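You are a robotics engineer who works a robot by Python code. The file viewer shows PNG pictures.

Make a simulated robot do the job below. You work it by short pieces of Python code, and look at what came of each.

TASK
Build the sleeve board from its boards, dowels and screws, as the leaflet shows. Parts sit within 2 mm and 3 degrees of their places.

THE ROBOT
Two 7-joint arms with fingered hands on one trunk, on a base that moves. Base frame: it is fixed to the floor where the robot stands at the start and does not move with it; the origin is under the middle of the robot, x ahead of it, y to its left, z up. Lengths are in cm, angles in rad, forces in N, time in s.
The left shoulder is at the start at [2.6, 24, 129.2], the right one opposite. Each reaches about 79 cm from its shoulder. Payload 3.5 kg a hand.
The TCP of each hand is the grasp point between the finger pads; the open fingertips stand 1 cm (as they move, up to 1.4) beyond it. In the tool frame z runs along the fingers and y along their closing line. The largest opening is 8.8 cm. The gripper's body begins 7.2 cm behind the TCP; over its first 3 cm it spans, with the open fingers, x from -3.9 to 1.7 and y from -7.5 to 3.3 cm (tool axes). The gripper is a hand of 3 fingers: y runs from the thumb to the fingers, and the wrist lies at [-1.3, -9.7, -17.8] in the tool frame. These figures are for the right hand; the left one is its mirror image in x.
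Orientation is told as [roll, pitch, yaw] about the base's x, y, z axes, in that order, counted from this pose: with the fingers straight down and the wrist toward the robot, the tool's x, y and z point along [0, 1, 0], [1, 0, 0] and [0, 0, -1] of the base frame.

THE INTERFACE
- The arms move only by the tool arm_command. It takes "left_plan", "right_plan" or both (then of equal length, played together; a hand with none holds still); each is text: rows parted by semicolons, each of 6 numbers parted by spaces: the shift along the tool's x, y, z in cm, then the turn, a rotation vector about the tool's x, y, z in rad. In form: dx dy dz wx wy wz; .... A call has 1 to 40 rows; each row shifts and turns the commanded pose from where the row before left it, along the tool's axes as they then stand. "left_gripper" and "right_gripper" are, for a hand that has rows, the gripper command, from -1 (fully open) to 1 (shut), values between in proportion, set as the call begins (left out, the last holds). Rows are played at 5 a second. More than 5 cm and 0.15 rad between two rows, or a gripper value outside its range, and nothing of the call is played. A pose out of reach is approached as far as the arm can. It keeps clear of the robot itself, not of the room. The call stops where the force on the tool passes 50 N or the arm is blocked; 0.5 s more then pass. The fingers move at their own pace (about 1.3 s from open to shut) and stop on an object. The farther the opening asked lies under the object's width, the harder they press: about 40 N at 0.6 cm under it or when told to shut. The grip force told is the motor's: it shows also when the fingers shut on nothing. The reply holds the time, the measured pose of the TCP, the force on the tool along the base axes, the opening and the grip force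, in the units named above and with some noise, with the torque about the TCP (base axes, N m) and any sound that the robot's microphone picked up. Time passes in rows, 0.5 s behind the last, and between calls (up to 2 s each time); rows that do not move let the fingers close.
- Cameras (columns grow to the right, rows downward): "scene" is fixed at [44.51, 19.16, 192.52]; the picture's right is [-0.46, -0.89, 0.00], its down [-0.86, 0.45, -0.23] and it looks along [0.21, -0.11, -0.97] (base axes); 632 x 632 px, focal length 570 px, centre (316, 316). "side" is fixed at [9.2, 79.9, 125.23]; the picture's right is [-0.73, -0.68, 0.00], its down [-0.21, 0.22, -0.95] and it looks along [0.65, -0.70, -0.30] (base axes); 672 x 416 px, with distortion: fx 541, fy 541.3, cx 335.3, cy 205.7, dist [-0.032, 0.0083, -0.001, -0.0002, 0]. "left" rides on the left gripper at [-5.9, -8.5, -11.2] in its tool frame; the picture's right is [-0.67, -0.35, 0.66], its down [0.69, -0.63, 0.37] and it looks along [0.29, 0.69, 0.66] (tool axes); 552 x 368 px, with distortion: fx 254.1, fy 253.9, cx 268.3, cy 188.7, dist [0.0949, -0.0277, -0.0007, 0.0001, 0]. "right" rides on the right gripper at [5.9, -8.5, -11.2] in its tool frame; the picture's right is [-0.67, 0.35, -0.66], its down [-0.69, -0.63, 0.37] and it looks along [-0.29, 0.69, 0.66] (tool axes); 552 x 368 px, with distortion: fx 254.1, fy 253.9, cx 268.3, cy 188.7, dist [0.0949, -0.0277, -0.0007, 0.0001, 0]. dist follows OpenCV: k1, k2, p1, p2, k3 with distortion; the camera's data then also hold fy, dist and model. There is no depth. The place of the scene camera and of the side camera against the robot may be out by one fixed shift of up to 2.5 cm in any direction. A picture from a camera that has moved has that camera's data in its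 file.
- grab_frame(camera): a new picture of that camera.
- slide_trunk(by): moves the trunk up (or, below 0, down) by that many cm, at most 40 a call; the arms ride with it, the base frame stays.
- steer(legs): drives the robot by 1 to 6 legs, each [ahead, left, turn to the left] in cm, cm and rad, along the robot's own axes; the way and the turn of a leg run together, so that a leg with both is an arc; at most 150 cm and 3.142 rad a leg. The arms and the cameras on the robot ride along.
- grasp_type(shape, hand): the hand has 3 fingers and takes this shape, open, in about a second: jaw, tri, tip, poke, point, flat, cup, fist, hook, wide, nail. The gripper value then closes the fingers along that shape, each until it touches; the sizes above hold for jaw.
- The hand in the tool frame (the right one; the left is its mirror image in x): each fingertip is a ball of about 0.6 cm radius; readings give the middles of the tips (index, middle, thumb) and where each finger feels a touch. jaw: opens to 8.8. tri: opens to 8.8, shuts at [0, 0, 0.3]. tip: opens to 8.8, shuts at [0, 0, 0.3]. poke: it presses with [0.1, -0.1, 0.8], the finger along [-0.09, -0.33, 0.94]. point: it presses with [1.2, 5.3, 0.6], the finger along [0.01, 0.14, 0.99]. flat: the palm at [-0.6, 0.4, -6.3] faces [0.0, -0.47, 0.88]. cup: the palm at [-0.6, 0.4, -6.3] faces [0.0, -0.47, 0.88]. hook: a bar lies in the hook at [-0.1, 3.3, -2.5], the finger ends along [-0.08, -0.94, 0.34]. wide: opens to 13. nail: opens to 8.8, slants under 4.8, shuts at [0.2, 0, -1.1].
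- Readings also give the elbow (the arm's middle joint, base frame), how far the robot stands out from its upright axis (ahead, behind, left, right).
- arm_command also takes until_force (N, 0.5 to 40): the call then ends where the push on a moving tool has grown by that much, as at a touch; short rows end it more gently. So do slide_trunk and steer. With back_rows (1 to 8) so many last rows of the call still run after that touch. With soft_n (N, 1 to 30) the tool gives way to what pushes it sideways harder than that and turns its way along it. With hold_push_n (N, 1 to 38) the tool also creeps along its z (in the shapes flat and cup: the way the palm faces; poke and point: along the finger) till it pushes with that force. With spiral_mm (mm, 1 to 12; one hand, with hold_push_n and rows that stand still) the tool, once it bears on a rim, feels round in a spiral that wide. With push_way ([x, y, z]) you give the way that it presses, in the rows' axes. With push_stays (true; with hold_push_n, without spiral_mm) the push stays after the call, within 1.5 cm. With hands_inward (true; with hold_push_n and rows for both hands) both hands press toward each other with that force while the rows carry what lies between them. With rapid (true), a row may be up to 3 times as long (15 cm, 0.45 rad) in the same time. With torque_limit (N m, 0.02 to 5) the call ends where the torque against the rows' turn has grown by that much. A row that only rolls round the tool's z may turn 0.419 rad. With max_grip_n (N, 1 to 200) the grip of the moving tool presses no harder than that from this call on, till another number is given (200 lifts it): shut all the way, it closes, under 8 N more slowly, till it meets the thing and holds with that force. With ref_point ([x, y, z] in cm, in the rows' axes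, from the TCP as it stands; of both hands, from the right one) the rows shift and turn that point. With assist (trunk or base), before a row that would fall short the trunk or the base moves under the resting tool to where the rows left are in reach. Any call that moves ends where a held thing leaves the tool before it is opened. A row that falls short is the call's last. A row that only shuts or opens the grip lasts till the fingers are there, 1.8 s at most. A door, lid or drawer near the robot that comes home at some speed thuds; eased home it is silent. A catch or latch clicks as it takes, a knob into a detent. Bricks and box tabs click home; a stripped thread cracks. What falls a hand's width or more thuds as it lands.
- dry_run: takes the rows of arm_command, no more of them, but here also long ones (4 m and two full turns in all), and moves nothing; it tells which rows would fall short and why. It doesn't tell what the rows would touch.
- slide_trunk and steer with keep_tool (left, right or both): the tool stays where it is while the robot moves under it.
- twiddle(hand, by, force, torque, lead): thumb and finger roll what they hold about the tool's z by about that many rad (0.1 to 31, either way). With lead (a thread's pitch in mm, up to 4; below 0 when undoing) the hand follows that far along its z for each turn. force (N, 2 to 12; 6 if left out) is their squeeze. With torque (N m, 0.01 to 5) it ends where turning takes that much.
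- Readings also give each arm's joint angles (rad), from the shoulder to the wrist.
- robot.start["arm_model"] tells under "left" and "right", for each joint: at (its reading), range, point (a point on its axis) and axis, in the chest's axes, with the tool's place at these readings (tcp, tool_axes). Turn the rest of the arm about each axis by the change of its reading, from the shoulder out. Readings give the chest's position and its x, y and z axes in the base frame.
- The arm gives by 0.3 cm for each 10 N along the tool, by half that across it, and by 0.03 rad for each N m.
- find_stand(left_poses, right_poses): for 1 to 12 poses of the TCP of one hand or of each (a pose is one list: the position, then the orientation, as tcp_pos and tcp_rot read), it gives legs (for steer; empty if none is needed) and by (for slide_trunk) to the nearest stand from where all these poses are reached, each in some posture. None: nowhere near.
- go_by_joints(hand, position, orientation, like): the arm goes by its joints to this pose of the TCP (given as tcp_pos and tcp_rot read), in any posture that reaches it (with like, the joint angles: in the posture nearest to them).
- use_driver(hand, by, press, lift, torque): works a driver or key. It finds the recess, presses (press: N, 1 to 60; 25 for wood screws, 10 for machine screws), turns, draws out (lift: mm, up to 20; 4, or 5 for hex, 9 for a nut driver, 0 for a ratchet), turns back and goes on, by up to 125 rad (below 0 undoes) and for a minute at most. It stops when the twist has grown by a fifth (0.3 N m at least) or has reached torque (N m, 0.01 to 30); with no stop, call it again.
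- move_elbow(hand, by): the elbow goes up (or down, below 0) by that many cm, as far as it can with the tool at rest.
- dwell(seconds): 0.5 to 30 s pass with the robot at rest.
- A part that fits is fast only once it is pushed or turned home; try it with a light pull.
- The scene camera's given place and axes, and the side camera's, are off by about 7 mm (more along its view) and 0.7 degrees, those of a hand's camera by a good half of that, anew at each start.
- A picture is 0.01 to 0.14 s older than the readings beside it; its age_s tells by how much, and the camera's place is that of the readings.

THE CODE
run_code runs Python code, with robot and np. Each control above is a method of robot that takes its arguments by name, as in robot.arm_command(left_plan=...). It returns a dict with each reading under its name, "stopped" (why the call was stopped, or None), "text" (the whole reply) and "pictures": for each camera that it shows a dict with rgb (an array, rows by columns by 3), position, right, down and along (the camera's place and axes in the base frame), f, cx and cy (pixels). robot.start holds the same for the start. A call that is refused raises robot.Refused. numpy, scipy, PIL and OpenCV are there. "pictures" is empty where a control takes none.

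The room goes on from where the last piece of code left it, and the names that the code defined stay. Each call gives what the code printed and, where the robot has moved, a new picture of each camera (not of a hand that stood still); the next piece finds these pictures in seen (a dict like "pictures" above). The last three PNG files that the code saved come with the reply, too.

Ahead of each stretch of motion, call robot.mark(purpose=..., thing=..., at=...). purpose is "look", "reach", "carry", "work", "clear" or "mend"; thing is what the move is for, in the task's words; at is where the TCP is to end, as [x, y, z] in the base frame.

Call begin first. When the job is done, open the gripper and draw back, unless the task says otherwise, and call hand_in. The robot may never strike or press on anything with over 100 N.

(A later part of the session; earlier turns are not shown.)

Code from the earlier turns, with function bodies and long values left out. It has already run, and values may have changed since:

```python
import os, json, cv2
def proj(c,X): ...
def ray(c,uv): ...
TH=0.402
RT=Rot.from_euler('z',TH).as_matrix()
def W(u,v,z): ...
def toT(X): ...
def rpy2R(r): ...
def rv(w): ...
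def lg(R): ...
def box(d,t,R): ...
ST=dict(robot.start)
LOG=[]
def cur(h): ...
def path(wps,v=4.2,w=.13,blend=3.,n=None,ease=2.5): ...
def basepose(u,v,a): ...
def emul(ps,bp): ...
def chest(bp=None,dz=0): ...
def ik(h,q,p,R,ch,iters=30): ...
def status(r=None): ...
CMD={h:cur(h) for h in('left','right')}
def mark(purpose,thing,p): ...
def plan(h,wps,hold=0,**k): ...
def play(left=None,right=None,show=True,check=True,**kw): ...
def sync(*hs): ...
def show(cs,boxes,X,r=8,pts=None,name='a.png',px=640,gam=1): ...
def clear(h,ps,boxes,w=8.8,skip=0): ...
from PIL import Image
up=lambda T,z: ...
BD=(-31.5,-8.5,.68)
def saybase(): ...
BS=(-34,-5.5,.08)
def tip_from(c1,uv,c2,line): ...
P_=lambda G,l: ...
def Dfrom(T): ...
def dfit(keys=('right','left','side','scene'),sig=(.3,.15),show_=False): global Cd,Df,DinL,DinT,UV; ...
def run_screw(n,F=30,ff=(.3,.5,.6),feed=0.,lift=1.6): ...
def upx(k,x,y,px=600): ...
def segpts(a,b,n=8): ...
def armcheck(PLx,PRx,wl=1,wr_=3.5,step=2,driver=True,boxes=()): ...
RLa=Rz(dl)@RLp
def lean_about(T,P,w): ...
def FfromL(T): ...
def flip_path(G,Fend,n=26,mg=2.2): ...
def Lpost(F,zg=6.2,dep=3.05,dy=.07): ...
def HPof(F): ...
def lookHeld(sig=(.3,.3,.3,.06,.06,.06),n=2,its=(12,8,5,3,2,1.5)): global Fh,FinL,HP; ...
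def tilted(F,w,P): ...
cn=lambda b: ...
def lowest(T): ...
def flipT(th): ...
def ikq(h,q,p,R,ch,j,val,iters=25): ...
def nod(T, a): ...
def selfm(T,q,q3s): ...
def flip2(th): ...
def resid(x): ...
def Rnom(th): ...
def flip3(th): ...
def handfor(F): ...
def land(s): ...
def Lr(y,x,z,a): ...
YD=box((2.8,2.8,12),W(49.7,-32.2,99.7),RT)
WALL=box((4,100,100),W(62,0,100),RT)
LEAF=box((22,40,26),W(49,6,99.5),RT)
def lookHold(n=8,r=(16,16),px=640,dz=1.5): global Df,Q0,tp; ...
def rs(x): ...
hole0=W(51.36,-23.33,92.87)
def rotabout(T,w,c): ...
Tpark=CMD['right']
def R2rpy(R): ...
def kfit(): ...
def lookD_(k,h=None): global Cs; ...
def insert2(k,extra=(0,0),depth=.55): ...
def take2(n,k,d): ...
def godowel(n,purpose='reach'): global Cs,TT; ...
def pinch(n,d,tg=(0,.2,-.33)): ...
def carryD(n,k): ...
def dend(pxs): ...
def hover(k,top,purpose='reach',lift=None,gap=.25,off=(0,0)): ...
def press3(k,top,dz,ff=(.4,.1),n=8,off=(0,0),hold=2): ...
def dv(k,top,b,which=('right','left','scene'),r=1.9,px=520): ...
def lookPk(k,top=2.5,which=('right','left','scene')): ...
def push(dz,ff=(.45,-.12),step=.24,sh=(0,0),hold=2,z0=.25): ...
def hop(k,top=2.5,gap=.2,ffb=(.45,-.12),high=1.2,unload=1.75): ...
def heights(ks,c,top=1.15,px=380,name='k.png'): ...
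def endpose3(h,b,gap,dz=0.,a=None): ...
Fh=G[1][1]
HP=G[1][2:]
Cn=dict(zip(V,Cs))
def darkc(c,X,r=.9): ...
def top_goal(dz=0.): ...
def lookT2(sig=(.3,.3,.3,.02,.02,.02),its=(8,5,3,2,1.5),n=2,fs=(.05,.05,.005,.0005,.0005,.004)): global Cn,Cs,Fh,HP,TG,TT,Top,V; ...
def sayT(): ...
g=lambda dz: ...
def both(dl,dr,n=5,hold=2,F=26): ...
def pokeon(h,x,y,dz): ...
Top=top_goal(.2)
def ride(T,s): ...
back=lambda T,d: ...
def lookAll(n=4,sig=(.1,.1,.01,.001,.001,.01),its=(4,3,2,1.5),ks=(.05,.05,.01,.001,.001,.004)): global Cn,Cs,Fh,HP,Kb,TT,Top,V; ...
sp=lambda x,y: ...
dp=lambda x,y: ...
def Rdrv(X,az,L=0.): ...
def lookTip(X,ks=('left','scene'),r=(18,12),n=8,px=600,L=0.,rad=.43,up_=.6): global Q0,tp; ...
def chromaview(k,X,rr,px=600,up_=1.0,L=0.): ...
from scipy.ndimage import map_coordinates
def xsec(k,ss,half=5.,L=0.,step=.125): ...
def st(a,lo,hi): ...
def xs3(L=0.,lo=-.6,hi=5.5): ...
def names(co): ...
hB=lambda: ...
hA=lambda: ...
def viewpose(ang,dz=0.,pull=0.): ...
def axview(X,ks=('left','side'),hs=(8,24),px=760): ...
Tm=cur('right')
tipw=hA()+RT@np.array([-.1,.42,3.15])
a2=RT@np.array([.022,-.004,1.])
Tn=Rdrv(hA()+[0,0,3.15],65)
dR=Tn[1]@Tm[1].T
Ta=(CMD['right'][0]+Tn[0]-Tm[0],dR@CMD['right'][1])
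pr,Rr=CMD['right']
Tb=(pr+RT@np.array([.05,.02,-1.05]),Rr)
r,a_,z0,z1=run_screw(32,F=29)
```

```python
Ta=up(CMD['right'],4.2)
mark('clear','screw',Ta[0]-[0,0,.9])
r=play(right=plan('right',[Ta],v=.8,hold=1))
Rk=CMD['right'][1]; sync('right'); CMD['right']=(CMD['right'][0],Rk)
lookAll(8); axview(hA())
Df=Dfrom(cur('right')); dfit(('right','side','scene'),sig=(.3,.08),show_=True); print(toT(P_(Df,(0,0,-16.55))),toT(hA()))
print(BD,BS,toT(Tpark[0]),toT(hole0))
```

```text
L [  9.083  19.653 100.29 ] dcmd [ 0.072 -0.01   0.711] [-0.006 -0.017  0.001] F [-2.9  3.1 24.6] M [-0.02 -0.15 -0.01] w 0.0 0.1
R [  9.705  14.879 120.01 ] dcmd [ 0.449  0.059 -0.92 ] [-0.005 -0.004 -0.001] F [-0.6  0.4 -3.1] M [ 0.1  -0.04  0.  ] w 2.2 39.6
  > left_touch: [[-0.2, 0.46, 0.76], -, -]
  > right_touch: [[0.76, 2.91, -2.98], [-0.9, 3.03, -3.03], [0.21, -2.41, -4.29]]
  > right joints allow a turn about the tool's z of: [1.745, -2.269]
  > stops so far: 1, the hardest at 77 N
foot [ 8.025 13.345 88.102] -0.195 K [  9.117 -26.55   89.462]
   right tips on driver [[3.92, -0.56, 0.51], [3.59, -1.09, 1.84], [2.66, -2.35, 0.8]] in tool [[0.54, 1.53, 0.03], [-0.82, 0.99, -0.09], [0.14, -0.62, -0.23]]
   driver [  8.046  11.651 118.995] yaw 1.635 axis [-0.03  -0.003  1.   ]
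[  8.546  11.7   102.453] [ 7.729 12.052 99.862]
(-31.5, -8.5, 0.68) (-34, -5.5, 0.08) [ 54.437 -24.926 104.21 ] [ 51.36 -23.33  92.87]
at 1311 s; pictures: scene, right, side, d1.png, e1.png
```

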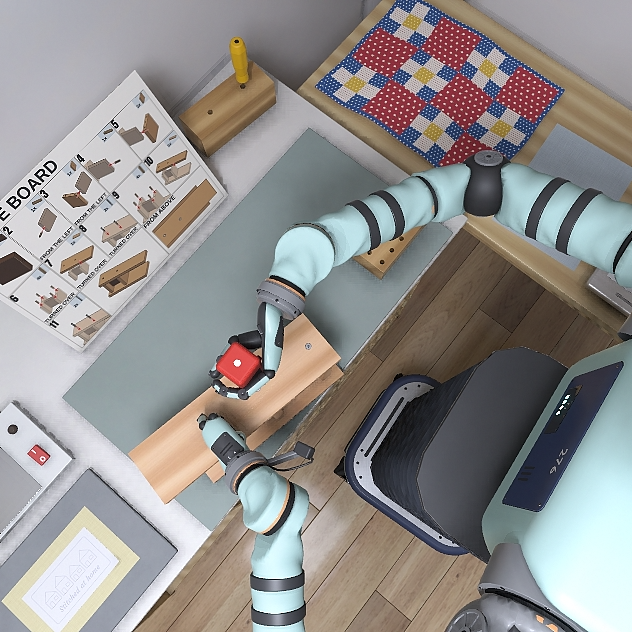

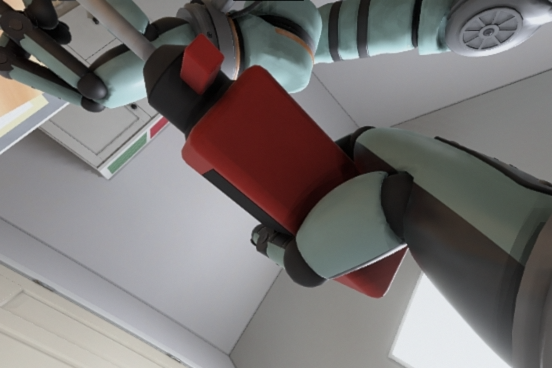

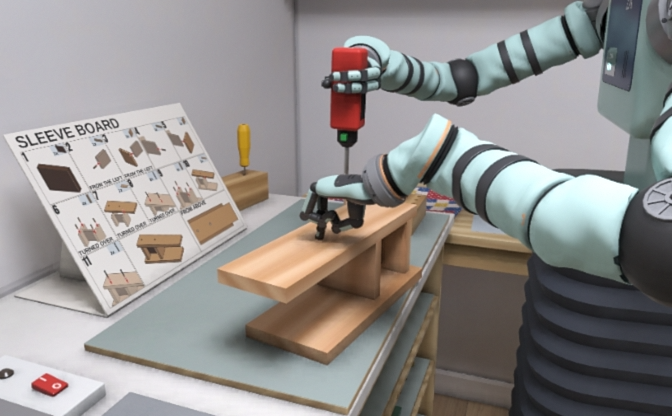

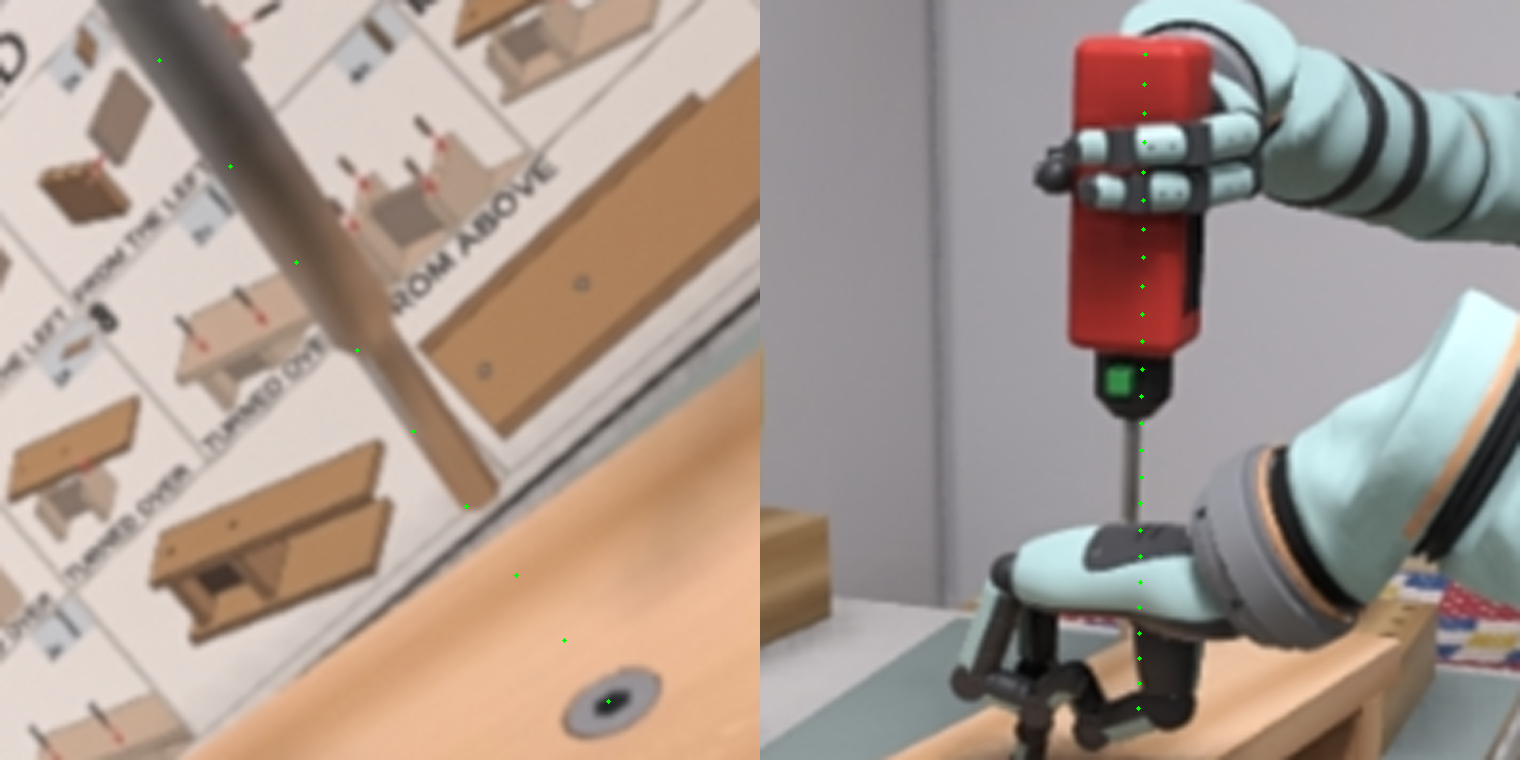

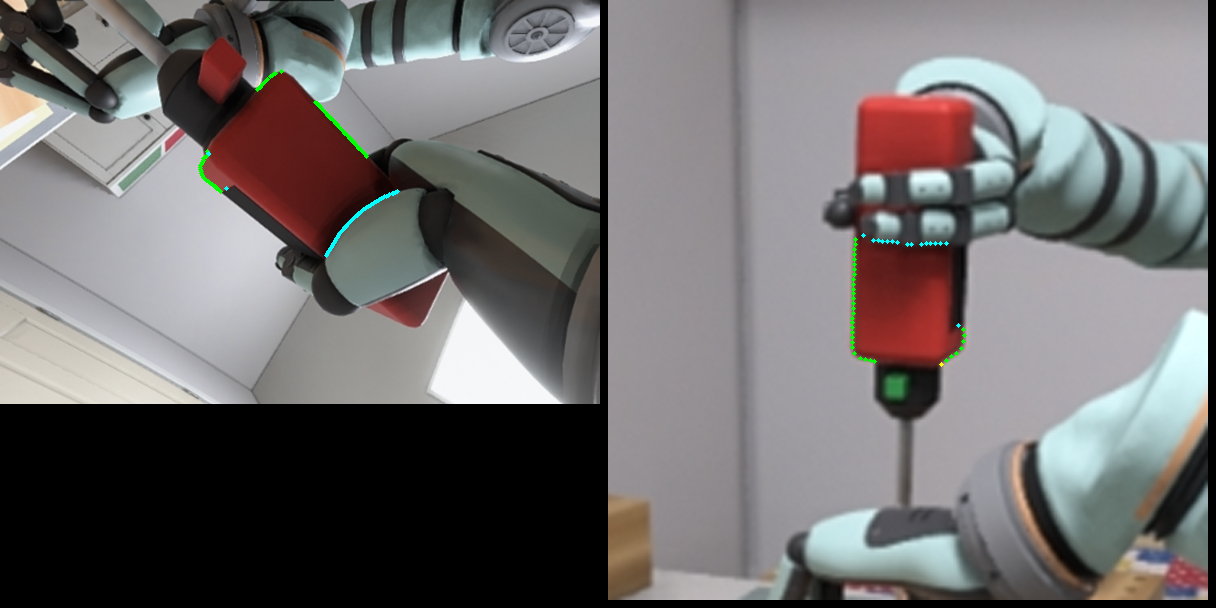

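```python
sl=[upx('side',1132,430,760),upx('side',1128,640,760)]; ul=upx('left',480,496,760)
tipw=tip_from(Cn['left'],ul,Cn['side'],sl)
nl=np.cross(ray(Cn['left'],ul)[0],ray(Cn['left'],upx('left',148,0,760))[0]); ns=np.cross(ray(Cn['side'],upx('side',1147,40,760))[0],ray(Cn['side'],sl[1])[0])
axw=np.cross(nl,ns); axw/=np.linalg.norm(axw)*np.sign(axw[2]); a2=(Df['t']-tipw)/np.linalg.norm(Df['t']-tipw)
print(toT(tipw),axw@RT,a2@RT,np.linalg.norm(Df['t']-tipw))
for l in LOG:
    if 983<l['clock']<1030 or 1208<l['clock']<1227:
        x_,y_,a=l['robot x, y, heading']; R_=rpy2R(l['right_tcp_rot']); zt=R_[:,2]@RT
        print(l['clock'],'R',toT(np.array(l['right_tcp_pos'])),'az %.0f'%np.degrees(np.arctan2(zt[1],zt[0])),'F',np.round(np.array(l['right_contact_force'])@RT,1),l['right_grip_width'],'L',np.round(toT(np.array(l['left_tcp_pos']))),'base',np.round(toT(np.array([x_,y_,0]))[:2],1),round(a-TH,2),l['trunk travel left (down, up)'],np.round(l['right_joint angles'],2))
saybase()
```

```text
[  8.285  11.762 102.589] [-0.025  0.001  1.   ] [-0.015 -0.007  1.   ] 16.40852035497803
983.4 R [ 10.882  13.097 116.97 ] az 66 F [ 0.3 -0.5 -3. ] 3.39 L [ 6. -0. 99.] base [-34.4  -5.3] 0.07 [-36.4, 9.1] [ 1.13  0.46 -1.07  1.44 -0.72  0.72 -0.  ]
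986.4 R [ 11.283  13.121 116.77 ] az 66 F [ 0.4 -0.1 -3.2] 3.39 L [  2.  14. 100.] base [-34.4  -5.3] 0.07 [-36.4, 9.1] [ 1.13  0.46 -1.07  1.44 -0.72  0.72 -0.  ]
987.3 R [ 11.293  13.117 116.76 ] az 66 F [-0.9 -0.5 -2.6] 3.4 L [  2.  14. 100.] base [-34.4  -5.3] 0.07 [-36.4, 9.1] [ 1.13  0.46 -1.07  1.44 -0.72  0.72 -0.  ]
991.4 R [ 34.467 -24.716 118.75 ] az -9 F [ 0.5  0.8 -4. ] 3.41 L [-2.  2. 93.] base [-34.4  -5.3] 0.07 [-36.4, 9.1] [ 1.14  1.13 -1.23  1.6  -0.32 -0.34  0.54]
994.0 R [ 34.579 -24.785 118.75 ] az -8 F [-0.8  0.4 -2.2] 3.41 L [ 5.  0. 93.] base [-34.4  -5.3] 0.07 [-36.4, 9.1] [ 1.14  1.13 -1.22  1.6  -0.32 -0.33  0.54]
997.0 R [ 34.582 -24.754 118.75 ] az -8 F [ 0.6  0.3 -3.8] 3.41 L [ 6.  0. 94.] base [-34.4  -5.3] 0.07 [-36.4, 9.1] [ 1.14  1.13 -1.22  1.6  -0.32 -0.33  0.54]
998.5 R [ 34.632 -24.764 118.72 ] az -9 F [ 0.9  0.3 -2.6] 3.41 L [ 5.  0. 96.] base [-34.4  -5.3] 0.07 [-36.4, 9.1] [ 1.14  1.13 -1.22  1.6  -0.32 -0.33  0.54]
1000.4 R [ 34.624 -24.783 118.72 ] az -9 F [ 0.2 -1.2 -2.8] 3.41 L [ 5.  0. 96.] base [-34.4  -5.3] 0.07 [-36.4, 9.1] [ 1.15  1.14 -1.23  1.6  -0.32 -0.34  0.54]
1002.2 R [ 34.628 -24.773 118.73 ] az -9 F [-0.   0.7 -3. ] 3.41 L [ 5.  0. 96.] base [-34.4  -5.3] 0.07 [-36.4, 9.1] [ 1.14  1.13 -1.22  1.6  -0.32 -0.33  0.54]
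1006.1 R [ 34.578 -24.763 118.76 ] az -9 F [ 0.3 -0.4 -3. ] 3.47 L [  5.  12. 102.] base [-34.4  -5.3] 0.07 [-36.4, 9.1] [ 1.14  1.13 -1.22  1.6  -0.32 -0.33  0.54]
1012.5 R [ 34.577 -24.817 118.75 ] az -9 F [ 0.4  0.4 -3.8] 3.41 L [ 6. 11. 94.] base [-34.4  -5.3] 0.07 [-36.4, 9.1] [ 1.14  1.13 -1.22  1.6  -0.32 -0.33  0.54]
1015.3 R [ 34.612 -24.81  118.72 ] az -8 F [ 0.2 -0.3 -4.2] 3.45 L [ 6. 11. 92.] base [-34.4  -5.3] 0.07 [-36.4, 9.1] [ 1.14  1.13 -1.22  1.6  -0.32 -0.33  0.54]
1017.6 R [ 34.57  -24.781 118.74 ] az -9 F [ 0.7 -0.7 -2.5] 3.46 L [ -1.  13. 100.] base [-34.4  -5.3] 0.07 [-36.4, 9.1] [ 1.14  1.13 -1.22  1.59 -0.33 -0.33  0.54]
1022.9 R [ 34.559 -24.755 118.74 ] az -8 F [ 0.5  0.6 -2.9] 3.46 L [-15.  25. 100.] base [-31.3  -8.7] 0.68 [-36.2, 9.3] [ 0.46  2.12 -1.13  2.23 -0.5  -0.98  1.45]
1026.5 R [ 54.724 -24.353 112.36 ] az -16 F [ 0.3  0.3 -3.1] 3.43 L [-15.  26. 100.] base [-31.3  -8.7] 0.68 [-36.2, 9.3] [ 0.62  1.45 -0.97  1.26 -0.72 -0.48  1.16]
1029.3 R [ 54.519 -24.504 107.92 ] az -16 F [-0.1 -1.   0.4] 3.44 L [-15.  25. 100.] base [-31.3  -8.6] 0.68 [-36.3, 9.2] [ 0.58  1.36 -0.96  1.17 -0.87 -0.5   1.28]
1209.1 R [ 52.511 -24.064 104.45 ] az -16 F [-0.8 -0.   1.4] 7.94 L [ 15.  17. 106.] base [-31.6  -8.2] 0.67 [-36.7, 8.8] [ 0.67  1.33 -1.25  1.18 -0.85 -0.71  1.52]
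1210.3 R [ 54.399 -24.888 104.2  ] az -16 F [ 0.2 -0.2  0.2] 7.69 L [ 15.  17. 106.] base [-31.6  -8.2] 0.67 [-36.7, 8.8] [ 0.7   1.28 -1.26  1.03 -0.99 -0.65  1.64]
1212.6 R [ 54.546 -24.875 104.14 ] az -16 F [ 0.2 -1.3 -2.5] 2.36 L [ 15.  17. 106.] base [-31.6  -8.2] 0.67 [-36.7, 8.8] [ 0.7   1.29 -1.25  1.04 -0.98 -0.65  1.62]
1217.0 R [ 37.951 -24.165 117.01 ] az -10 F [-0.1  0.  -3.4] 2.36 L [ 15.  17. 106.] base [-31.6  -8.2] 0.67 [-36.7, 8.8] [ 0.64  1.94 -1.27  2.08 -0.49 -0.96  1.37]
1222.3 R [ 37.765 -24.423 116.81 ] az -10 F [ 0.6 -0.7 -2.8] 2.36 L [ 19. -11. 106.] base [-34.1  -5.7] 0.08 [-36.6, 8.9] [ 1.17  1.03 -1.29  1.44 -0.57 -0.36  0.82]
1226.1 R [ 12.606 -22.105 111.36 ] az 31 F [-0.1 -0.5 -2.7] 2.35 L [ 19. -11. 102.] base [-34.1  -5.7] 0.08 [-36.6, 8.9] [ 0.12  0.97 -0.24  1.98 -1.01  0.71  0.17]
1226.8 R [ 12.224 -22.007 110.94 ] az 31 F [ 0.4  0.7 -3.4] 2.35 L [ 19. -11. 102.] base [-34.1  -5.7] 0.08 [-36.6, 8.9] [ 0.1   0.96 -0.25  1.98 -1.01  0.71  0.16]
base [-34.117  -5.717] 0.082 [-36.7, 8.8]
at 1311 s; pictures: none, as the robot has not moved
```

```python
Tm=cur('right'); tipw=W(8.3,11.75,102.55); a2=RT@np.array([-.022,-.002,1.]); a2/=np.linalg.norm(a2)
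TIPt=Tm[1].T@(tipw-Tm[0]); AXt=Tm[1].T@a2
xd=Df['R'][:,0]-a2*(Df['R'][:,0]@a2); xd/=np.linalg.norm(xd); Df=box(Df['d'],tipw+a2*16.5,np.c_[xd,np.cross(a2,xd),a2]); DinT=(Tm[1].T@(Df['t']-Tm[0]),Tm[1].T@Df['R'])
print(TIPt,AXt)
for az in(-16,-22,-28):
    Tp=Rdrv(hole0+[0,0,-6.3],az); D_=Dfrom(Tp); back=[(Tp[0]-Tp[1][:,2]*s,Tp[1]) for s in np.arange(0,8.1,1)]
    print(az,toT(Tp[0]),'yaw %.1f'%np.degrees(np.arctan2(*(D_['R'][:,0]@RT)[1::-1])),toT(D_['t']))
    clear('right',back,dict(YD=YD,WALL=WALL,LEAF=LEAF),w=7.8)
    q,e1,e2,el,wr=ik('right',np.array([.7,1.28,-1.26,1.03,-.99,-.65,1.64]),*emul([Tp],basepose(*BD))[0],chest(),60); print(np.round(q,2),e1,e2)
Rw=Rdrv(W(33.5,-22.5,100.5),-10); print(toT(Rw[0]))
Rm1=Rdrv(W(9.5,8,104.5),61); Rm2=Rdrv(W(22,-12,103),25)
PRc=path([CMD['right'],Rm1,Rm2,Rw],v=3.4,w=.1,blend=5,ease=3.5)
pl,Rl=CMD['left']; Lv=(W(-6,21,101),RLa)
PLc=path([CMD['left'],(pl+[0,0,4.5]+RT@np.array([-.5,.3,0]),Rl),(W(-1,21,104),Rl),Lv],v=2.2,blend=3,ease=3)
armcheck(PLc,PRc,boxes=[Top,LEAF],step=2)
```

```text
[17.586 -0.605 -2.644] [-0.997  0.05  -0.056]
-16 [ 54.767 -24.595 103.989] yaw 12.8 [ 51.36 -23.33 103.07]
right {'YD': (1.8, 'row', 2, 'pt', 2), 'WALL': (3.1, 'row', 0, 'pt', 1), 'LEAF': (2.4, 'row', 8, 'pt', 3)}
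[ 0.69  1.22 -1.24  0.94 -1.05 -0.69  1.69] 4.2780337774645346e-14 3.018039570244885e-16
-22 [ 54.616 -24.945 103.989] yaw 6.8 [ 51.36 -23.33 103.07]
right {'YD': (1.6, 'row', 1, 'pt', 2), 'WALL': (2.8, 'row', 0, 'pt', 1), 'LEAF': (1.8, 'row', 8, 'pt', 10)}
[ 0.68  1.22 -1.21  0.99 -0.8  -0.73  1.45] 1.2809491335957507e-14 3.0876294438956866e-16
-28 [ 54.43  -25.276 103.989] yaw 0.8 [ 51.36 -23.33 103.07]
right {'YD': (1.3, 'row', 1, 'pt', 2), 'WALL': (2.6, 'row', 0, 'pt', 1), 'LEAF': (0.8, 'row', 8, 'pt', 10)}
[ 0.69  1.2  -1.18  1.02 -0.58 -0.8   1.27] 2.2748467065386707e-14 5.152309200630246e-16
[ 37.021 -23.402 117.919]
0 arms 6.3 err 0.00 0.00 [ 0.3   0.98 -0.64  2.18  0.45 -1.13  1.42] [ 1.06  0.38 -0.9   1.49 -1.03  0.72  0.27] [(-1.2, -0.6), (26.6, 23.5)]
2 arms 9.0 err 0.00 0.00 [ 0.31  1.03 -0.6   2.25  0.54 -1.19  1.44] [ 1.05  0.48 -0.88  1.57 -1.02  0.67  0.35] [(1.5, -0.9), (27.2, 23.0)]
4 arms 15.5 err 0.00 0.00 [ 0.22  1.11 -0.55  2.39  0.55 -1.24  1.49] [ 1.    0.62 -0.85  1.66 -1.03  0.57  0.44] [(3.0, 0.9), (30.8, 21.9)]
6 arms 23.5 err 0.00 0.00 [ 0.07  1.18 -0.5   2.51  0.48 -1.22  1.54] [ 0.94  0.74 -0.82  1.7  -1.04  0.47  0.51] [(4.3, 4.9), (35.0, 19.2)]
8 arms 31.7 err 3.05 0.00 [-0.12  1.21 -0.46  2.51  0.33 -1.17  1.56] [ 0.89  0.84 -0.79  1.71 -1.03  0.38  0.56] [(6.4, 9.4), (38.9, 16.1)]
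10 arms 39.1 err 4.01 0.00 [-0.25  1.19 -0.45  2.51  0.2  -1.11  1.55] [ 0.86  0.91 -0.78  1.69 -1.03  0.27  0.63] [(8.2, 14.9), (41.3, 13.0)]
12 arms 44.3 err 4.06 0.00 [-0.28  1.18 -0.44  2.51  0.19 -1.1   1.54] [ 0.92  0.98 -0.89  1.64 -1.03  0.06  0.79] [(8.5, 20.0), (41.6, 9.6)]
14 arms 48.3 err 4.03 0.00 [-0.29  1.16 -0.42  2.51  0.2  -1.1   1.51] [ 1.06  1.04 -1.13  1.57 -0.88 -0.21  0.91] [(8.5, 24.9), (41.6, 7.2)]
16 arms 51.3 err 4.00 0.00 [-0.3   1.15 -0.41  2.51  0.21 -1.1   1.49] [ 1.15  1.03 -1.26  1.48 -0.69 -0.36  0.88] [(8.5, 28.8), (41.6, 6.6)]
18 arms 51.6 err 3.98 0.00 [-0.3   1.14 -0.4   2.51  0.21 -1.1   1.48] [ 1.16  1.01 -1.29  1.44 -0.63 -0.4   0.86] [(8.5, 29.8), (41.6, 6.8)]
left hand would fall short: row 8, 9, 10, 11 (row 8: joint 4 at its end (1 is at the shoulder); short by 0.9 cm and 0.0 rad; another posture of the arm reaches the last pose; with assist the robot looks for a place from which the rows are in reach)
at 1311 s; pictures: scene, side
```

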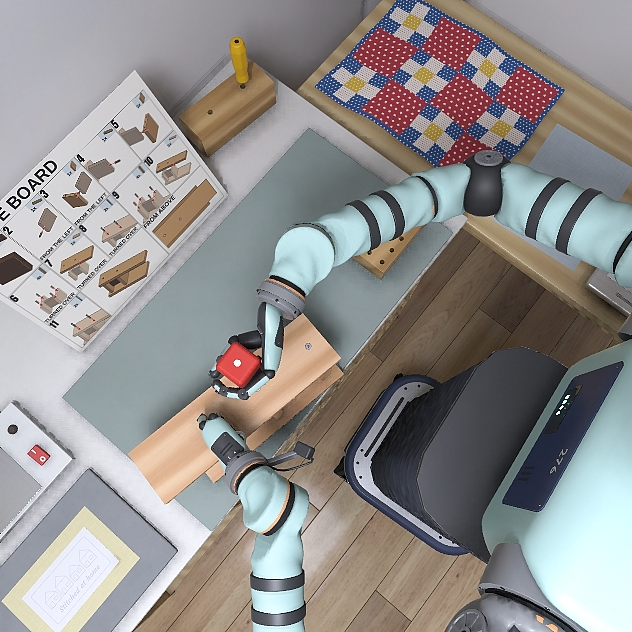

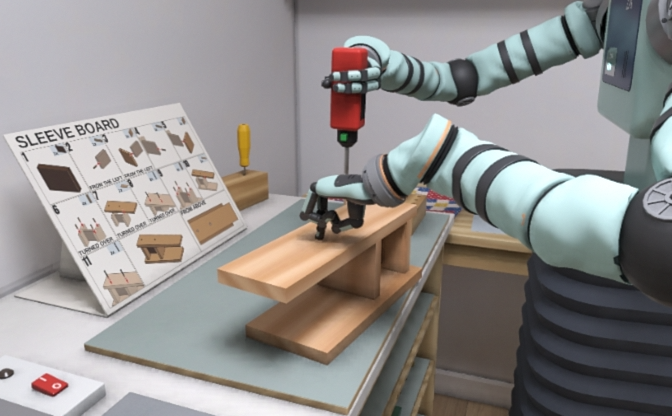

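```python
for Lv in[(W(-2.5,17,97.5),RLa),(W(-2,17,99),RLa),(W(-3,17,99),rv(RT@np.array([0,.2,0]))@RLa)]:
    PLc=path([CMD['left'],(pl+[0,0,3.8]+RT@np.array([-.5,0,0]),Rl),(W(-.5,18,102.7),Lv[1]),Lv],v=2.0,blend=2.5,ease=3)
    print(len(PLc)); armcheck(PLc,PRc,boxes=[Top],step=2)
```

```text
12
0 arms 6.3 err 0.00 0.00 [ 0.3   0.98 -0.64  2.18  0.45 -1.13  1.42] [ 1.06  0.38 -0.9   1.49 -1.03  0.72  0.27] [(-1.2, -0.6)]
2 arms 8.8 err 0.00 0.00 [ 0.31  1.02 -0.61  2.25  0.53 -1.2   1.44] [ 1.05  0.48 -0.88  1.57 -1.02  0.67  0.35] [(1.2, -0.9)]
4 arms 14.6 err 0.00 0.00 [ 0.23  1.05 -0.59  2.38  0.51 -1.28  1.49] [ 1.    0.62 -0.85  1.66 -1.03  0.57  0.44] [(2.0, 0.9)]
6 arms 21.4 err 0.00 0.00 [ 0.12  1.06 -0.58  2.49  0.44 -1.32  1.54] [ 0.94  0.74 -0.82  1.7  -1.04  0.47  0.51] [(2.8, 4.9)]
8 arms 28.6 err 0.00 0.00 [ 0.02  1.02 -0.63  2.5   0.27 -1.29  1.54] [ 0.89  0.84 -0.79  1.71 -1.03  0.38  0.56] [(3.3, 9.4)]
10 arms 35.0 err 0.00 0.00 [-0.03  0.99 -0.68  2.46  0.16 -1.23  1.54] [ 0.86  0.91 -0.78  1.69 -1.03  0.27  0.63] [(3.6, 14.9)]
12 arms 39.9 err 0.00 0.00 [-0.04  0.98 -0.68  2.46  0.14 -1.22  1.53] [ 0.92  0.98 -0.89  1.64 -1.03  0.06  0.79] [(3.6, 20.0)]
14 arms 44.4 err 0.00 0.00 [-0.04  0.98 -0.68  2.46  0.14 -1.22  1.53] [ 1.06  1.04 -1.13  1.57 -0.88 -0.21  0.91] [(3.6, 24.9)]
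16 arms 47.4 err 0.00 0.00 [-0.04  0.98 -0.68  2.46  0.14 -1.22  1.53] [ 1.15  1.03 -1.26  1.48 -0.69 -0.36  0.88] [(3.6, 28.8)]
18 arms 47.7 err 0.00 0.00 [-0.04  0.98 -0.68  2.46  0.14 -1.22  1.53] [ 1.16  1.01 -1.29  1.44 -0.63 -0.4   0.86] [(3.6, 29.8)]
every row is in reach
11
0 arms 6.3 err 0.00 0.00 [ 0.3   0.98 -0.64  2.18  0.45 -1.13  1.42] [ 1.06  0.38 -0.9   1.49 -1.03  0.72  0.27] [(-1.2, -0.6)]
2 arms 8.8 err 0.00 0.00 [ 0.31  1.02 -0.61  2.25  0.53 -1.2   1.44] [ 1.05  0.48 -0.88  1.57 -1.02  0.67  0.35] [(1.3, -0.9)]
4 arms 14.6 err 0.00 0.00 [ 0.23  1.05 -0.58  2.38  0.51 -1.28  1.5 ] [ 1.    0.62 -0.85  1.66 -1.03  0.57  0.44] [(2.0, 0.9)]
6 arms 21.5 err 0.00 0.00 [ 0.11  1.06 -0.58  2.49  0.43 -1.32  1.54] [ 0.94  0.74 -0.82  1.7  -1.04  0.47  0.51] [(2.9, 4.9)]
8 arms 28.5 err 0.00 0.00 [ 0.02  1.02 -0.64  2.5   0.28 -1.3   1.54] [ 0.89  0.84 -0.79  1.71 -1.03  0.38  0.56] [(3.3, 9.4)]
10 arms 34.4 err 0.00 0.00 [-0.01  0.99 -0.66  2.49  0.21 -1.27  1.54] [ 0.86  0.91 -0.78  1.69 -1.03  0.27  0.63] [(3.6, 14.9)]
12 arms 39.2 err 0.00 0.00 [-0.01  0.99 -0.66  2.49  0.22 -1.27  1.53] [ 0.92  0.98 -0.89  1.64 -1.03  0.06  0.79] [(3.6, 20.0)]
14 arms 43.6 err 0.00 0.00 [-0.01  0.99 -0.66  2.49  0.22 -1.27  1.53] [ 1.06  1.04 -1.13  1.57 -0.88 -0.21  0.91] [(3.6, 24.9)]
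16 arms 46.8 err 0.00 0.00 [-0.01  0.99 -0.66  2.49  0.22 -1.27  1.53] [ 1.15  1.03 -1.26  1.48 -0.69 -0.36  0.88] [(3.6, 28.8)]
18 arms 47.0 err 0.00 0.00 [-0.01  0.99 -0.65  2.49  0.22 -1.27  1.52] [ 1.16  1.01 -1.29  1.44 -0.63 -0.4   0.86] [(3.6, 29.8)]
every row is in reach
12
0 arms 6.3 err 0.00 0.00 [ 0.3   0.98 -0.64  2.17  0.45 -1.13  1.42] [ 1.06  0.38 -0.9   1.49 -1.03  0.72  0.27] [(-1.2, -0.6)]
2 arms 8.8 err 0.00 0.00 [ 0.32  1.02 -0.61  2.24  0.53 -1.2   1.44] [ 1.05  0.48 -0.88  1.57 -1.02  0.67  0.35] [(1.1, -0.9)]
4 arms 14.4 err 0.00 0.00 [ 0.3   1.06 -0.59  2.36  0.66 -1.33  1.49] [ 1.    0.62 -0.85  1.66 -1.03  0.57  0.44] [(2.1, 0.9)]
6 arms 20.9 err 0.00 0.00 [ 0.27  1.09 -0.59  2.45  0.75 -1.45  1.55] [ 0.94  0.74 -0.82  1.7  -1.04  0.47  0.51] [(2.5, 4.9)]
8 arms 27.9 err 0.00 0.00 [ 0.2   1.08 -0.62  2.51  0.72 -1.5   1.59] [ 0.89  0.84 -0.79  1.71 -1.03  0.38  0.56] [(3.5, 9.4)]
10 arms 34.3 err 0.00 0.00 [ 0.14  1.05 -0.66  2.51  0.61 -1.47  1.58] [ 0.86  0.91 -0.78  1.69 -1.03  0.27  0.63] [(3.8, 14.9)]
12 arms 39.3 err 0.00 0.00 [ 0.13  1.04 -0.66  2.51  0.6  -1.47  1.58] [ 0.92  0.98 -0.89  1.64 -1.03  0.06  0.79] [(3.9, 20.0)]
14 arms 43.5 err 0.00 0.00 [ 0.12  1.04 -0.66  2.51  0.6  -1.47  1.57] [ 1.06  1.04 -1.13  1.57 -0.88 -0.21  0.91] [(3.9, 24.9)]
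16 arms 45.8 err 0.00 0.00 [ 0.12  1.04 -0.66  2.51  0.6  -1.47  1.57] [ 1.15  1.03 -1.26  1.48 -0.69 -0.36  0.88] [(3.9, 28.8)]
18 arms 46.3 err 0.00 0.00 [ 0.12  1.04 -0.66  2.51  0.6  -1.47  1.57] [ 1.16  1.01 -1.29  1.44 -0.63 -0.4   0.86] [(3.9, 29.8)]
every row is in reach
at 1311 s; pictures: scene, side
```

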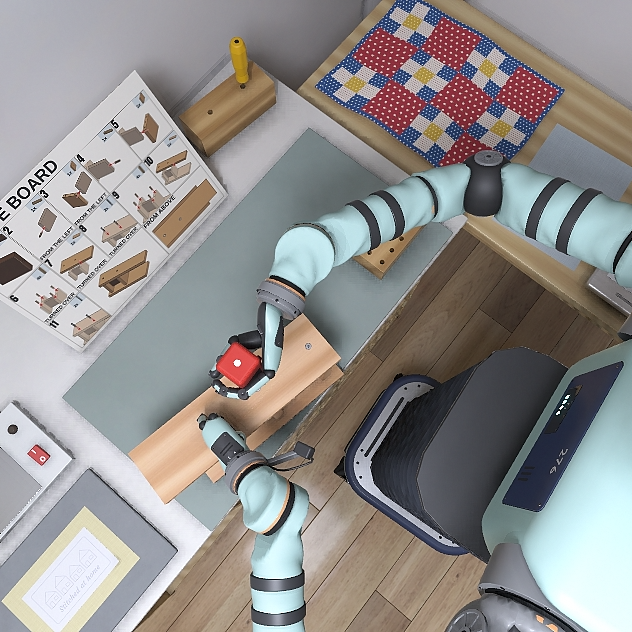

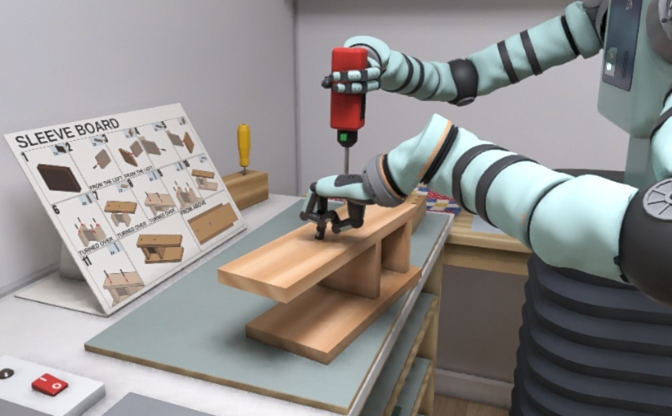

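```python
Lv=(W(-2.5,17,98.0),RLa)
PLc=path([CMD['left'],(pl+[0,0,4.2]+RT@np.array([-.5,0,0]),Rl),(W(-.3,18,103.0),Lv[1]),Lv],v=2.0,blend=2.5,ease=3)
mark('carry','electric driver',Rw[0])
r=play(left=PLc,right=PRc)
Rk=CMD['left'][1]; sync('left'); CMD['left']=(CMD['left'][0],Rk)
lookAll(8)
show([Cn['left'],Cn['side']],[Fh,Top]+HP,Fh['t']+[0,0,6],r=17,px=800,name='d1.png',gam=.6)
```

```text
L [-2.545 17.273 97.42 ] dcmd [-0.045  0.273 -0.58 ] [-0.003 -0.001  0.002] F [-0.6  0.9  0.8] M [ 0.01 -0.   -0.01] w 0.0 0.0
R [ 37.317 -23.559 117.77 ] dcmd [ 0.297 -0.157 -0.149] [-0.002  0.001 -0.004] F [ 0.2 -0.8 -3.3] M [-0.04 -0.11 -0.02] w 2.19 40.0
  > right_touch: [[0.87, 2.94, -3.01], [-0.86, 2.98, -3.11], [0.36, -0.86, -1.06]]
  > left joints allow a turn about the tool's z of: [5.061, -1.222]
  > right joints allow a turn about the tool's z of: [2.618, -1.047]
  > stops so far: 1, the hardest at 77 N
foot [ 8.021 13.362 88.1  ] -0.195 K [  9.097 -26.557  89.464]
at 1316 s; pictures: scene, right, left, side, d1.png
```

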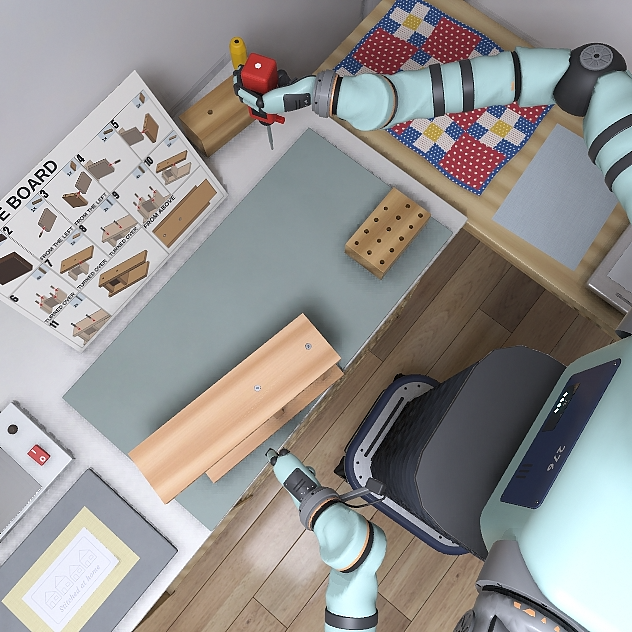

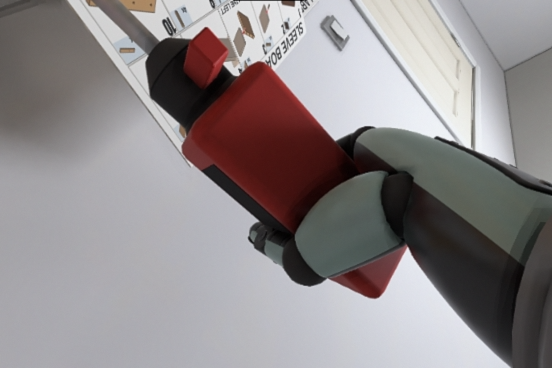

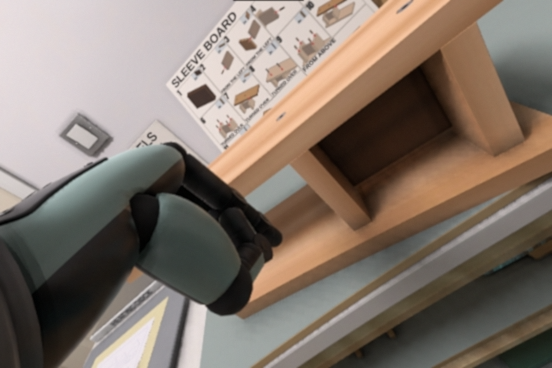

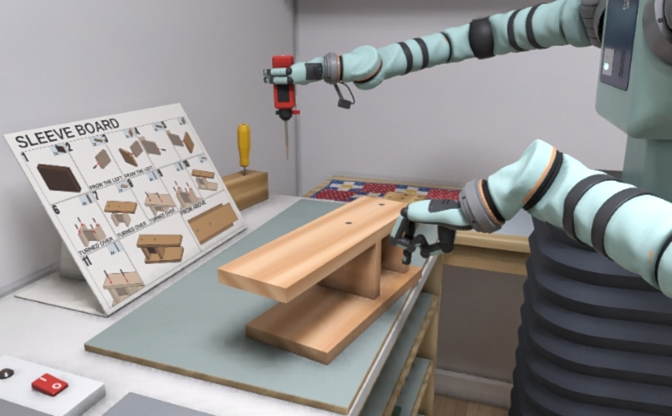

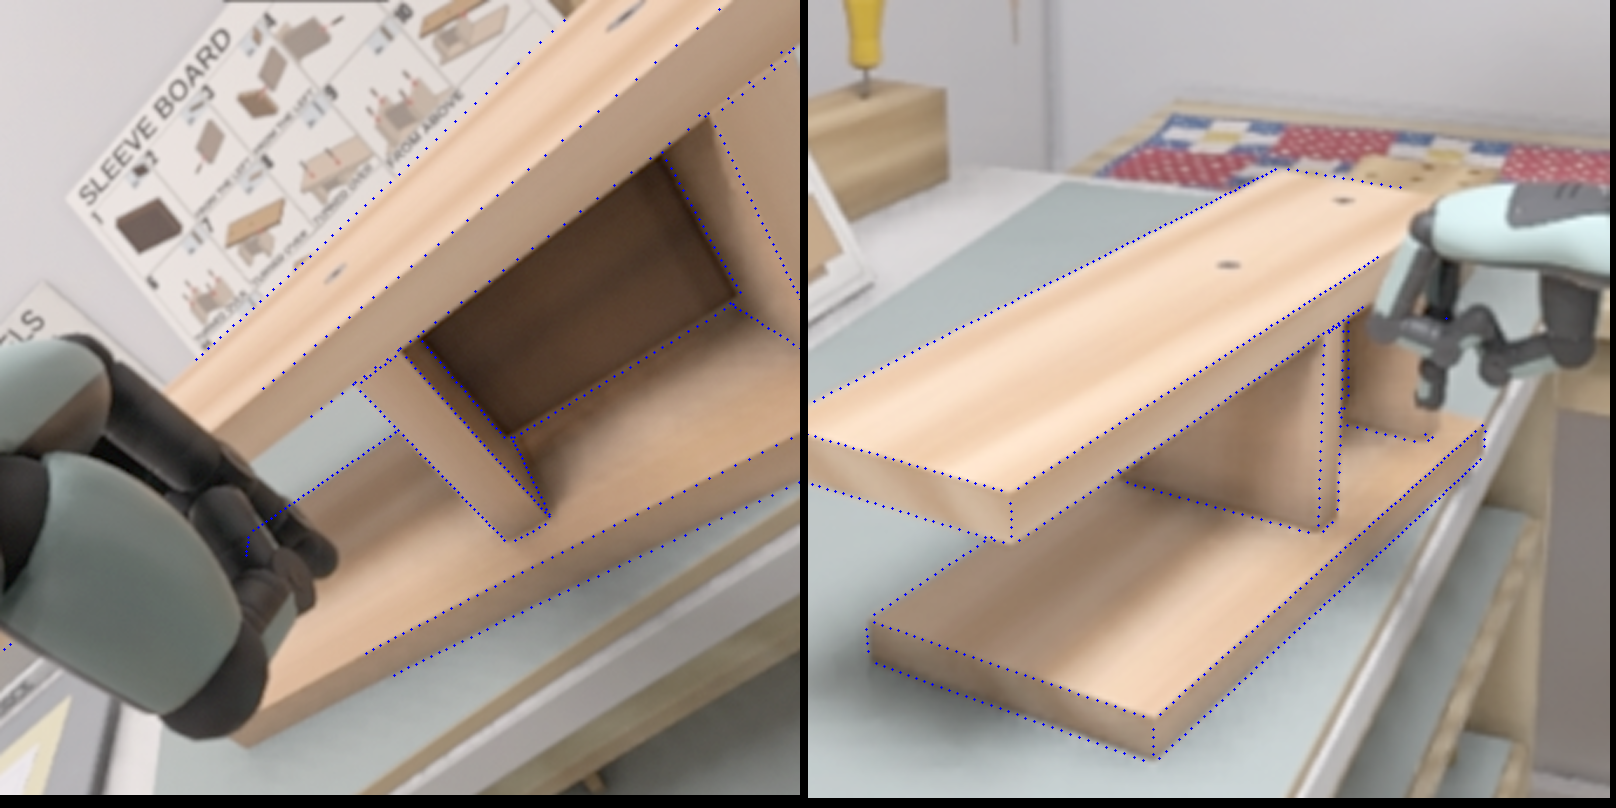

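```python
for b in [Top]+HP: print(np.round(b['d'],2),np.round((b['t']-Fh['t'])@Fh['R'],2),np.round(Fh['R'].T@b['R'],3).tolist())
print(Fh['d'])
lookAll(24)
c=Cn['left']; x0,y0,x1,y1=280,20,540,240; sc=6
im=c['rgb'][y0:y1,x0:x1].astype(float); im=np.clip((im/255)**.55*300-20,0,255)
o=cv2.resize(im.astype(np.uint8),None,fx=sc,fy=sc,interpolation=cv2.INTER_CUBIC)
Image.fromarray(o).save('d1.png')
```

```text
[10.  36.   1.8] [  0.02  -2.95 -10.85] [[1.0, -0.0, 0.004], [-0.0, -1.0, -0.002], [0.004, 0.002, -1.0]]
[10.   9.   1.8] [ 0.01  1.33 -5.37] [[1.0, 0.002, 0.001], [-0.001, 0.001, 1.0], [0.002, -1.0, 0.001]]
[1.8 7.  9. ] [ 0.01  6.73 -5.36] [[0.999, 0.037, 0.001], [-0.001, 0.001, 1.0], [0.037, -0.999, 0.001]]
[10.   9.   1.8] [ 0.02 12.13 -5.35] [[1.0, 0.002, 0.001], [-0.001, 0.001, 1.0], [0.002, -1.0, 0.001]]
[13.    30.     1.799]
foot [ 8.016 13.363 88.097] -0.195 K [  9.087 -26.558  89.466]
at 1316 s; pictures: d1.png
```

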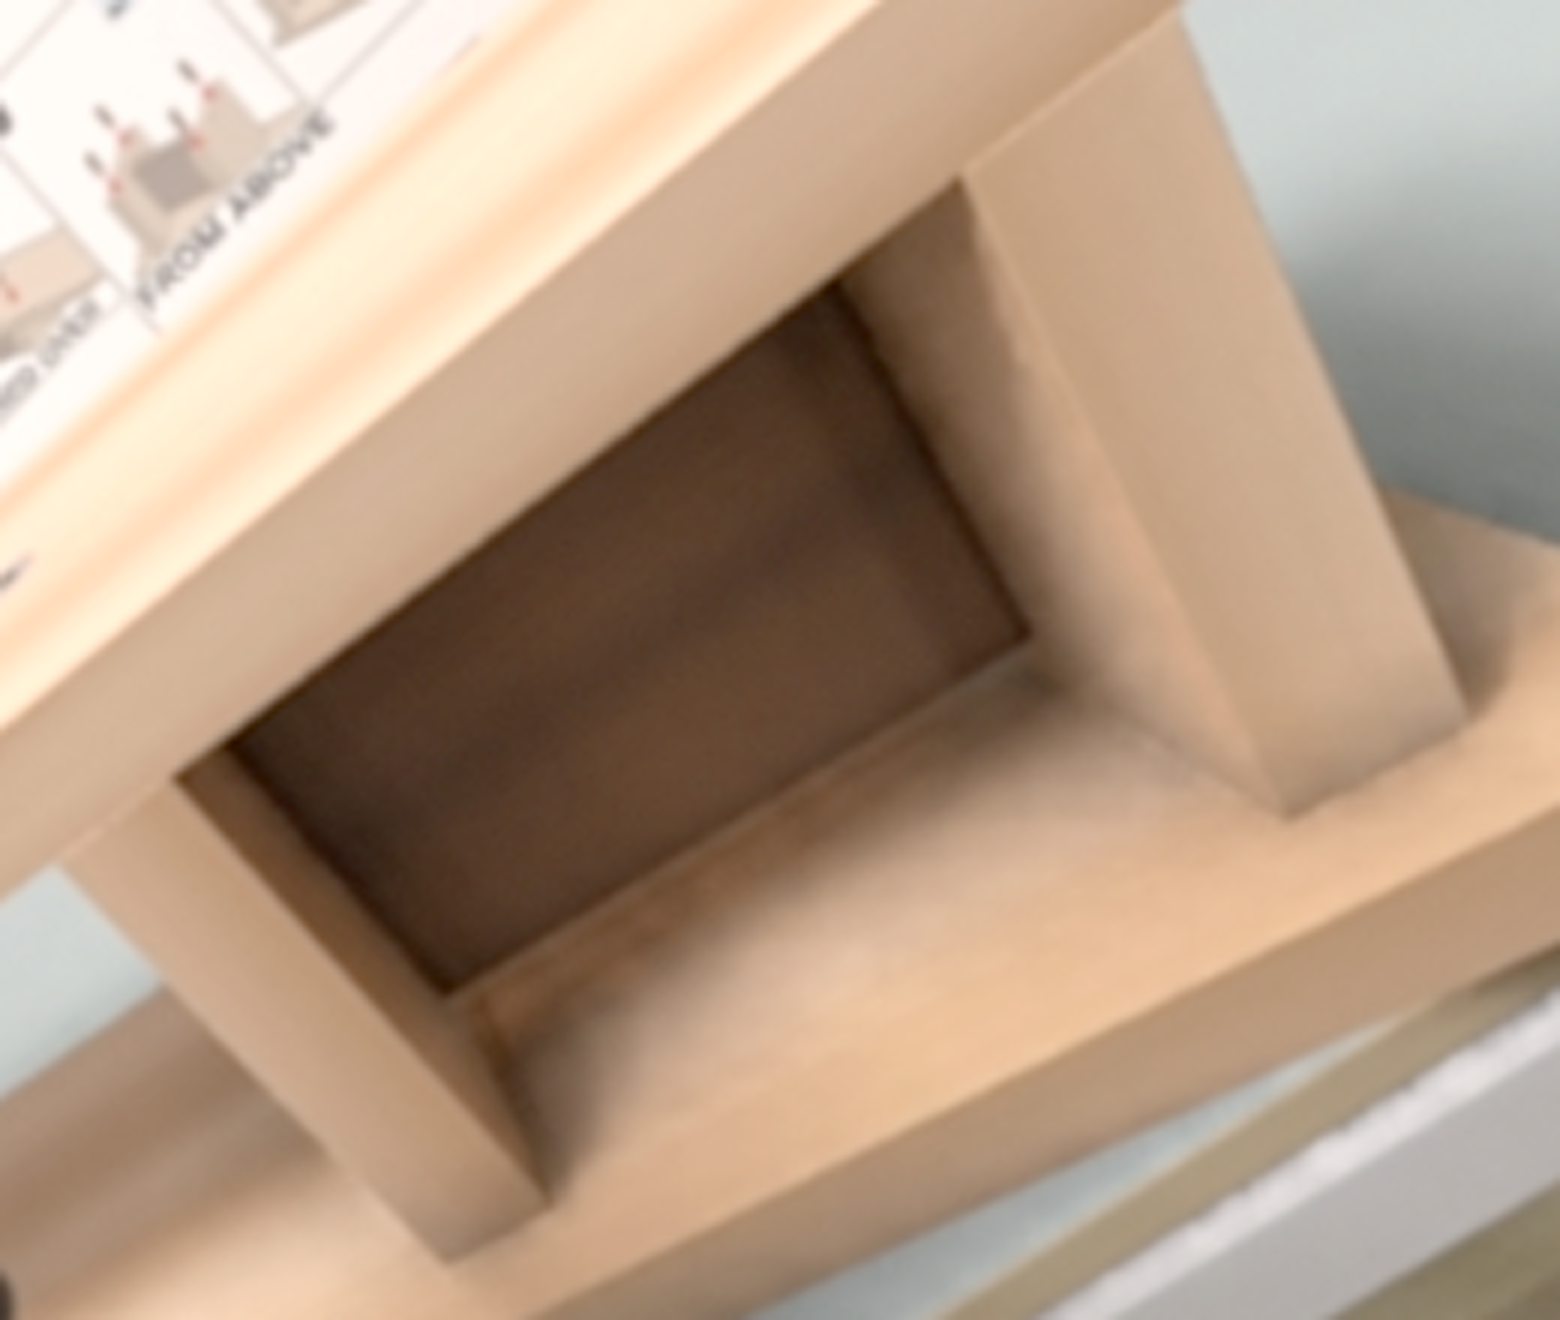

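```python
cL_=Cn['left']; g_=np.log(cL_['rgb'].astype(float).mean(2)+8)
def edgepts(A,B,n=40,half=2.5,lin=False):
    G=cL_['rgb'].astype(float).mean(2) if lin else g_
    P=proj(cL_,np.linspace(A,B,n)); d=P[-1]-P[0]; d/=np.linalg.norm(d); nr=np.array([-d[1],d[0]]); o=np.arange(-half,half+.01,.1); out=[]
    for p in P:
        pr_=np.mean([map_coordinates(G,[(p[1]+o*nr[1]+t*d[1])-.5,(p[0]+o*nr[0]+t*d[0])-.5],order=3) for t in(-1,0,1)],0); gr=np.abs(np.gradient(pr_)); i=np.argmax(gr); w_=np.clip(gr-.6*gr[i],0,None); out.append(p+nr*(o@w_/w_.sum()))
    return np.array(out)
def onplane(uv,ax_,val):
    D=ray(cL_,uv)@Fh['R']; o=(cL_['t']-Fh['t'])@Fh['R']; s=(val-o[ax_])/D[:,ax_]; return o+s[:,None]*D
oL=(cL_['t']-Fh['t'])@Fh['R']; print('cam local',oL); sx=np.sign(oL[0])
for lin in(False,True):
  for nm,y in(('A',2.23),('B',11.23)):
    Q=onplane(edgepts(P_(Fh,(sx*.9,y,-2.2)),P_(Fh,(sx*.9,y,-6.6)),lin=lin),1,y); f1=np.polyfit(Q[:,2]+5.37,Q[:,0],1)
    Q2=onplane(edgepts(P_(Fh,(sx*5,y,-2.2 if nm=='A' else -7)),P_(Fh,(sx*5,y,-9.5)),lin=lin),1,y); f2=np.polyfit(Q2[:,2]+5.37,Q2[:,0],1)
    print(nm,'rail slope,x',np.round(f1,3),np.std(Q[:,0]-np.polyval(f1,Q[:,2]+5.37)).round(3),'post edge',np.round(f2,3))
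  Q=onplane(edgepts(P_(Fh,(sx*.9,2.8,-1.87)),P_(Fh,(sx*.9,10.7,-1.87)),lin=lin),2,-1.87); print('bottom edge x',Q[:,0].mean().round(3),np.polyfit(Q[:,1],Q[:,0],1).round(3))
print('model bottom edge',[(np.round((P_(HP[1],(a,b,0))-Fh['t'])@Fh['R'],2)) for a in(-.9,.9) for b in(-3.5,3.5)])
```

```text
cam local [-21.792   5.676 -17.532]
A rail slope,x [-0.004 -0.674] 0.087 post edge [-0.02  -4.974]
B rail slope,x [-0.004 -0.645] 0.027 post edge [-0.155 -5.381]
bottom edge x -0.701 [-0.003 -0.677]
A rail slope,x [-0.013 -0.796] 0.087 post edge [-0.014 -5.059]
B rail slope,x [ 0.013 -0.733] 0.052 post edge [-0.137 -5.338]
bottom edge x -0.717 [-0.002 -0.704]
model bottom edge [array([-1.01,  6.73, -1.9 ]), array([-0.76,  6.74, -8.89]), array([ 0.79,  6.73, -1.83]), array([ 1.04,  6.74, -8.82])]
at 1316 s; pictures: none, as the robot has not moved
```

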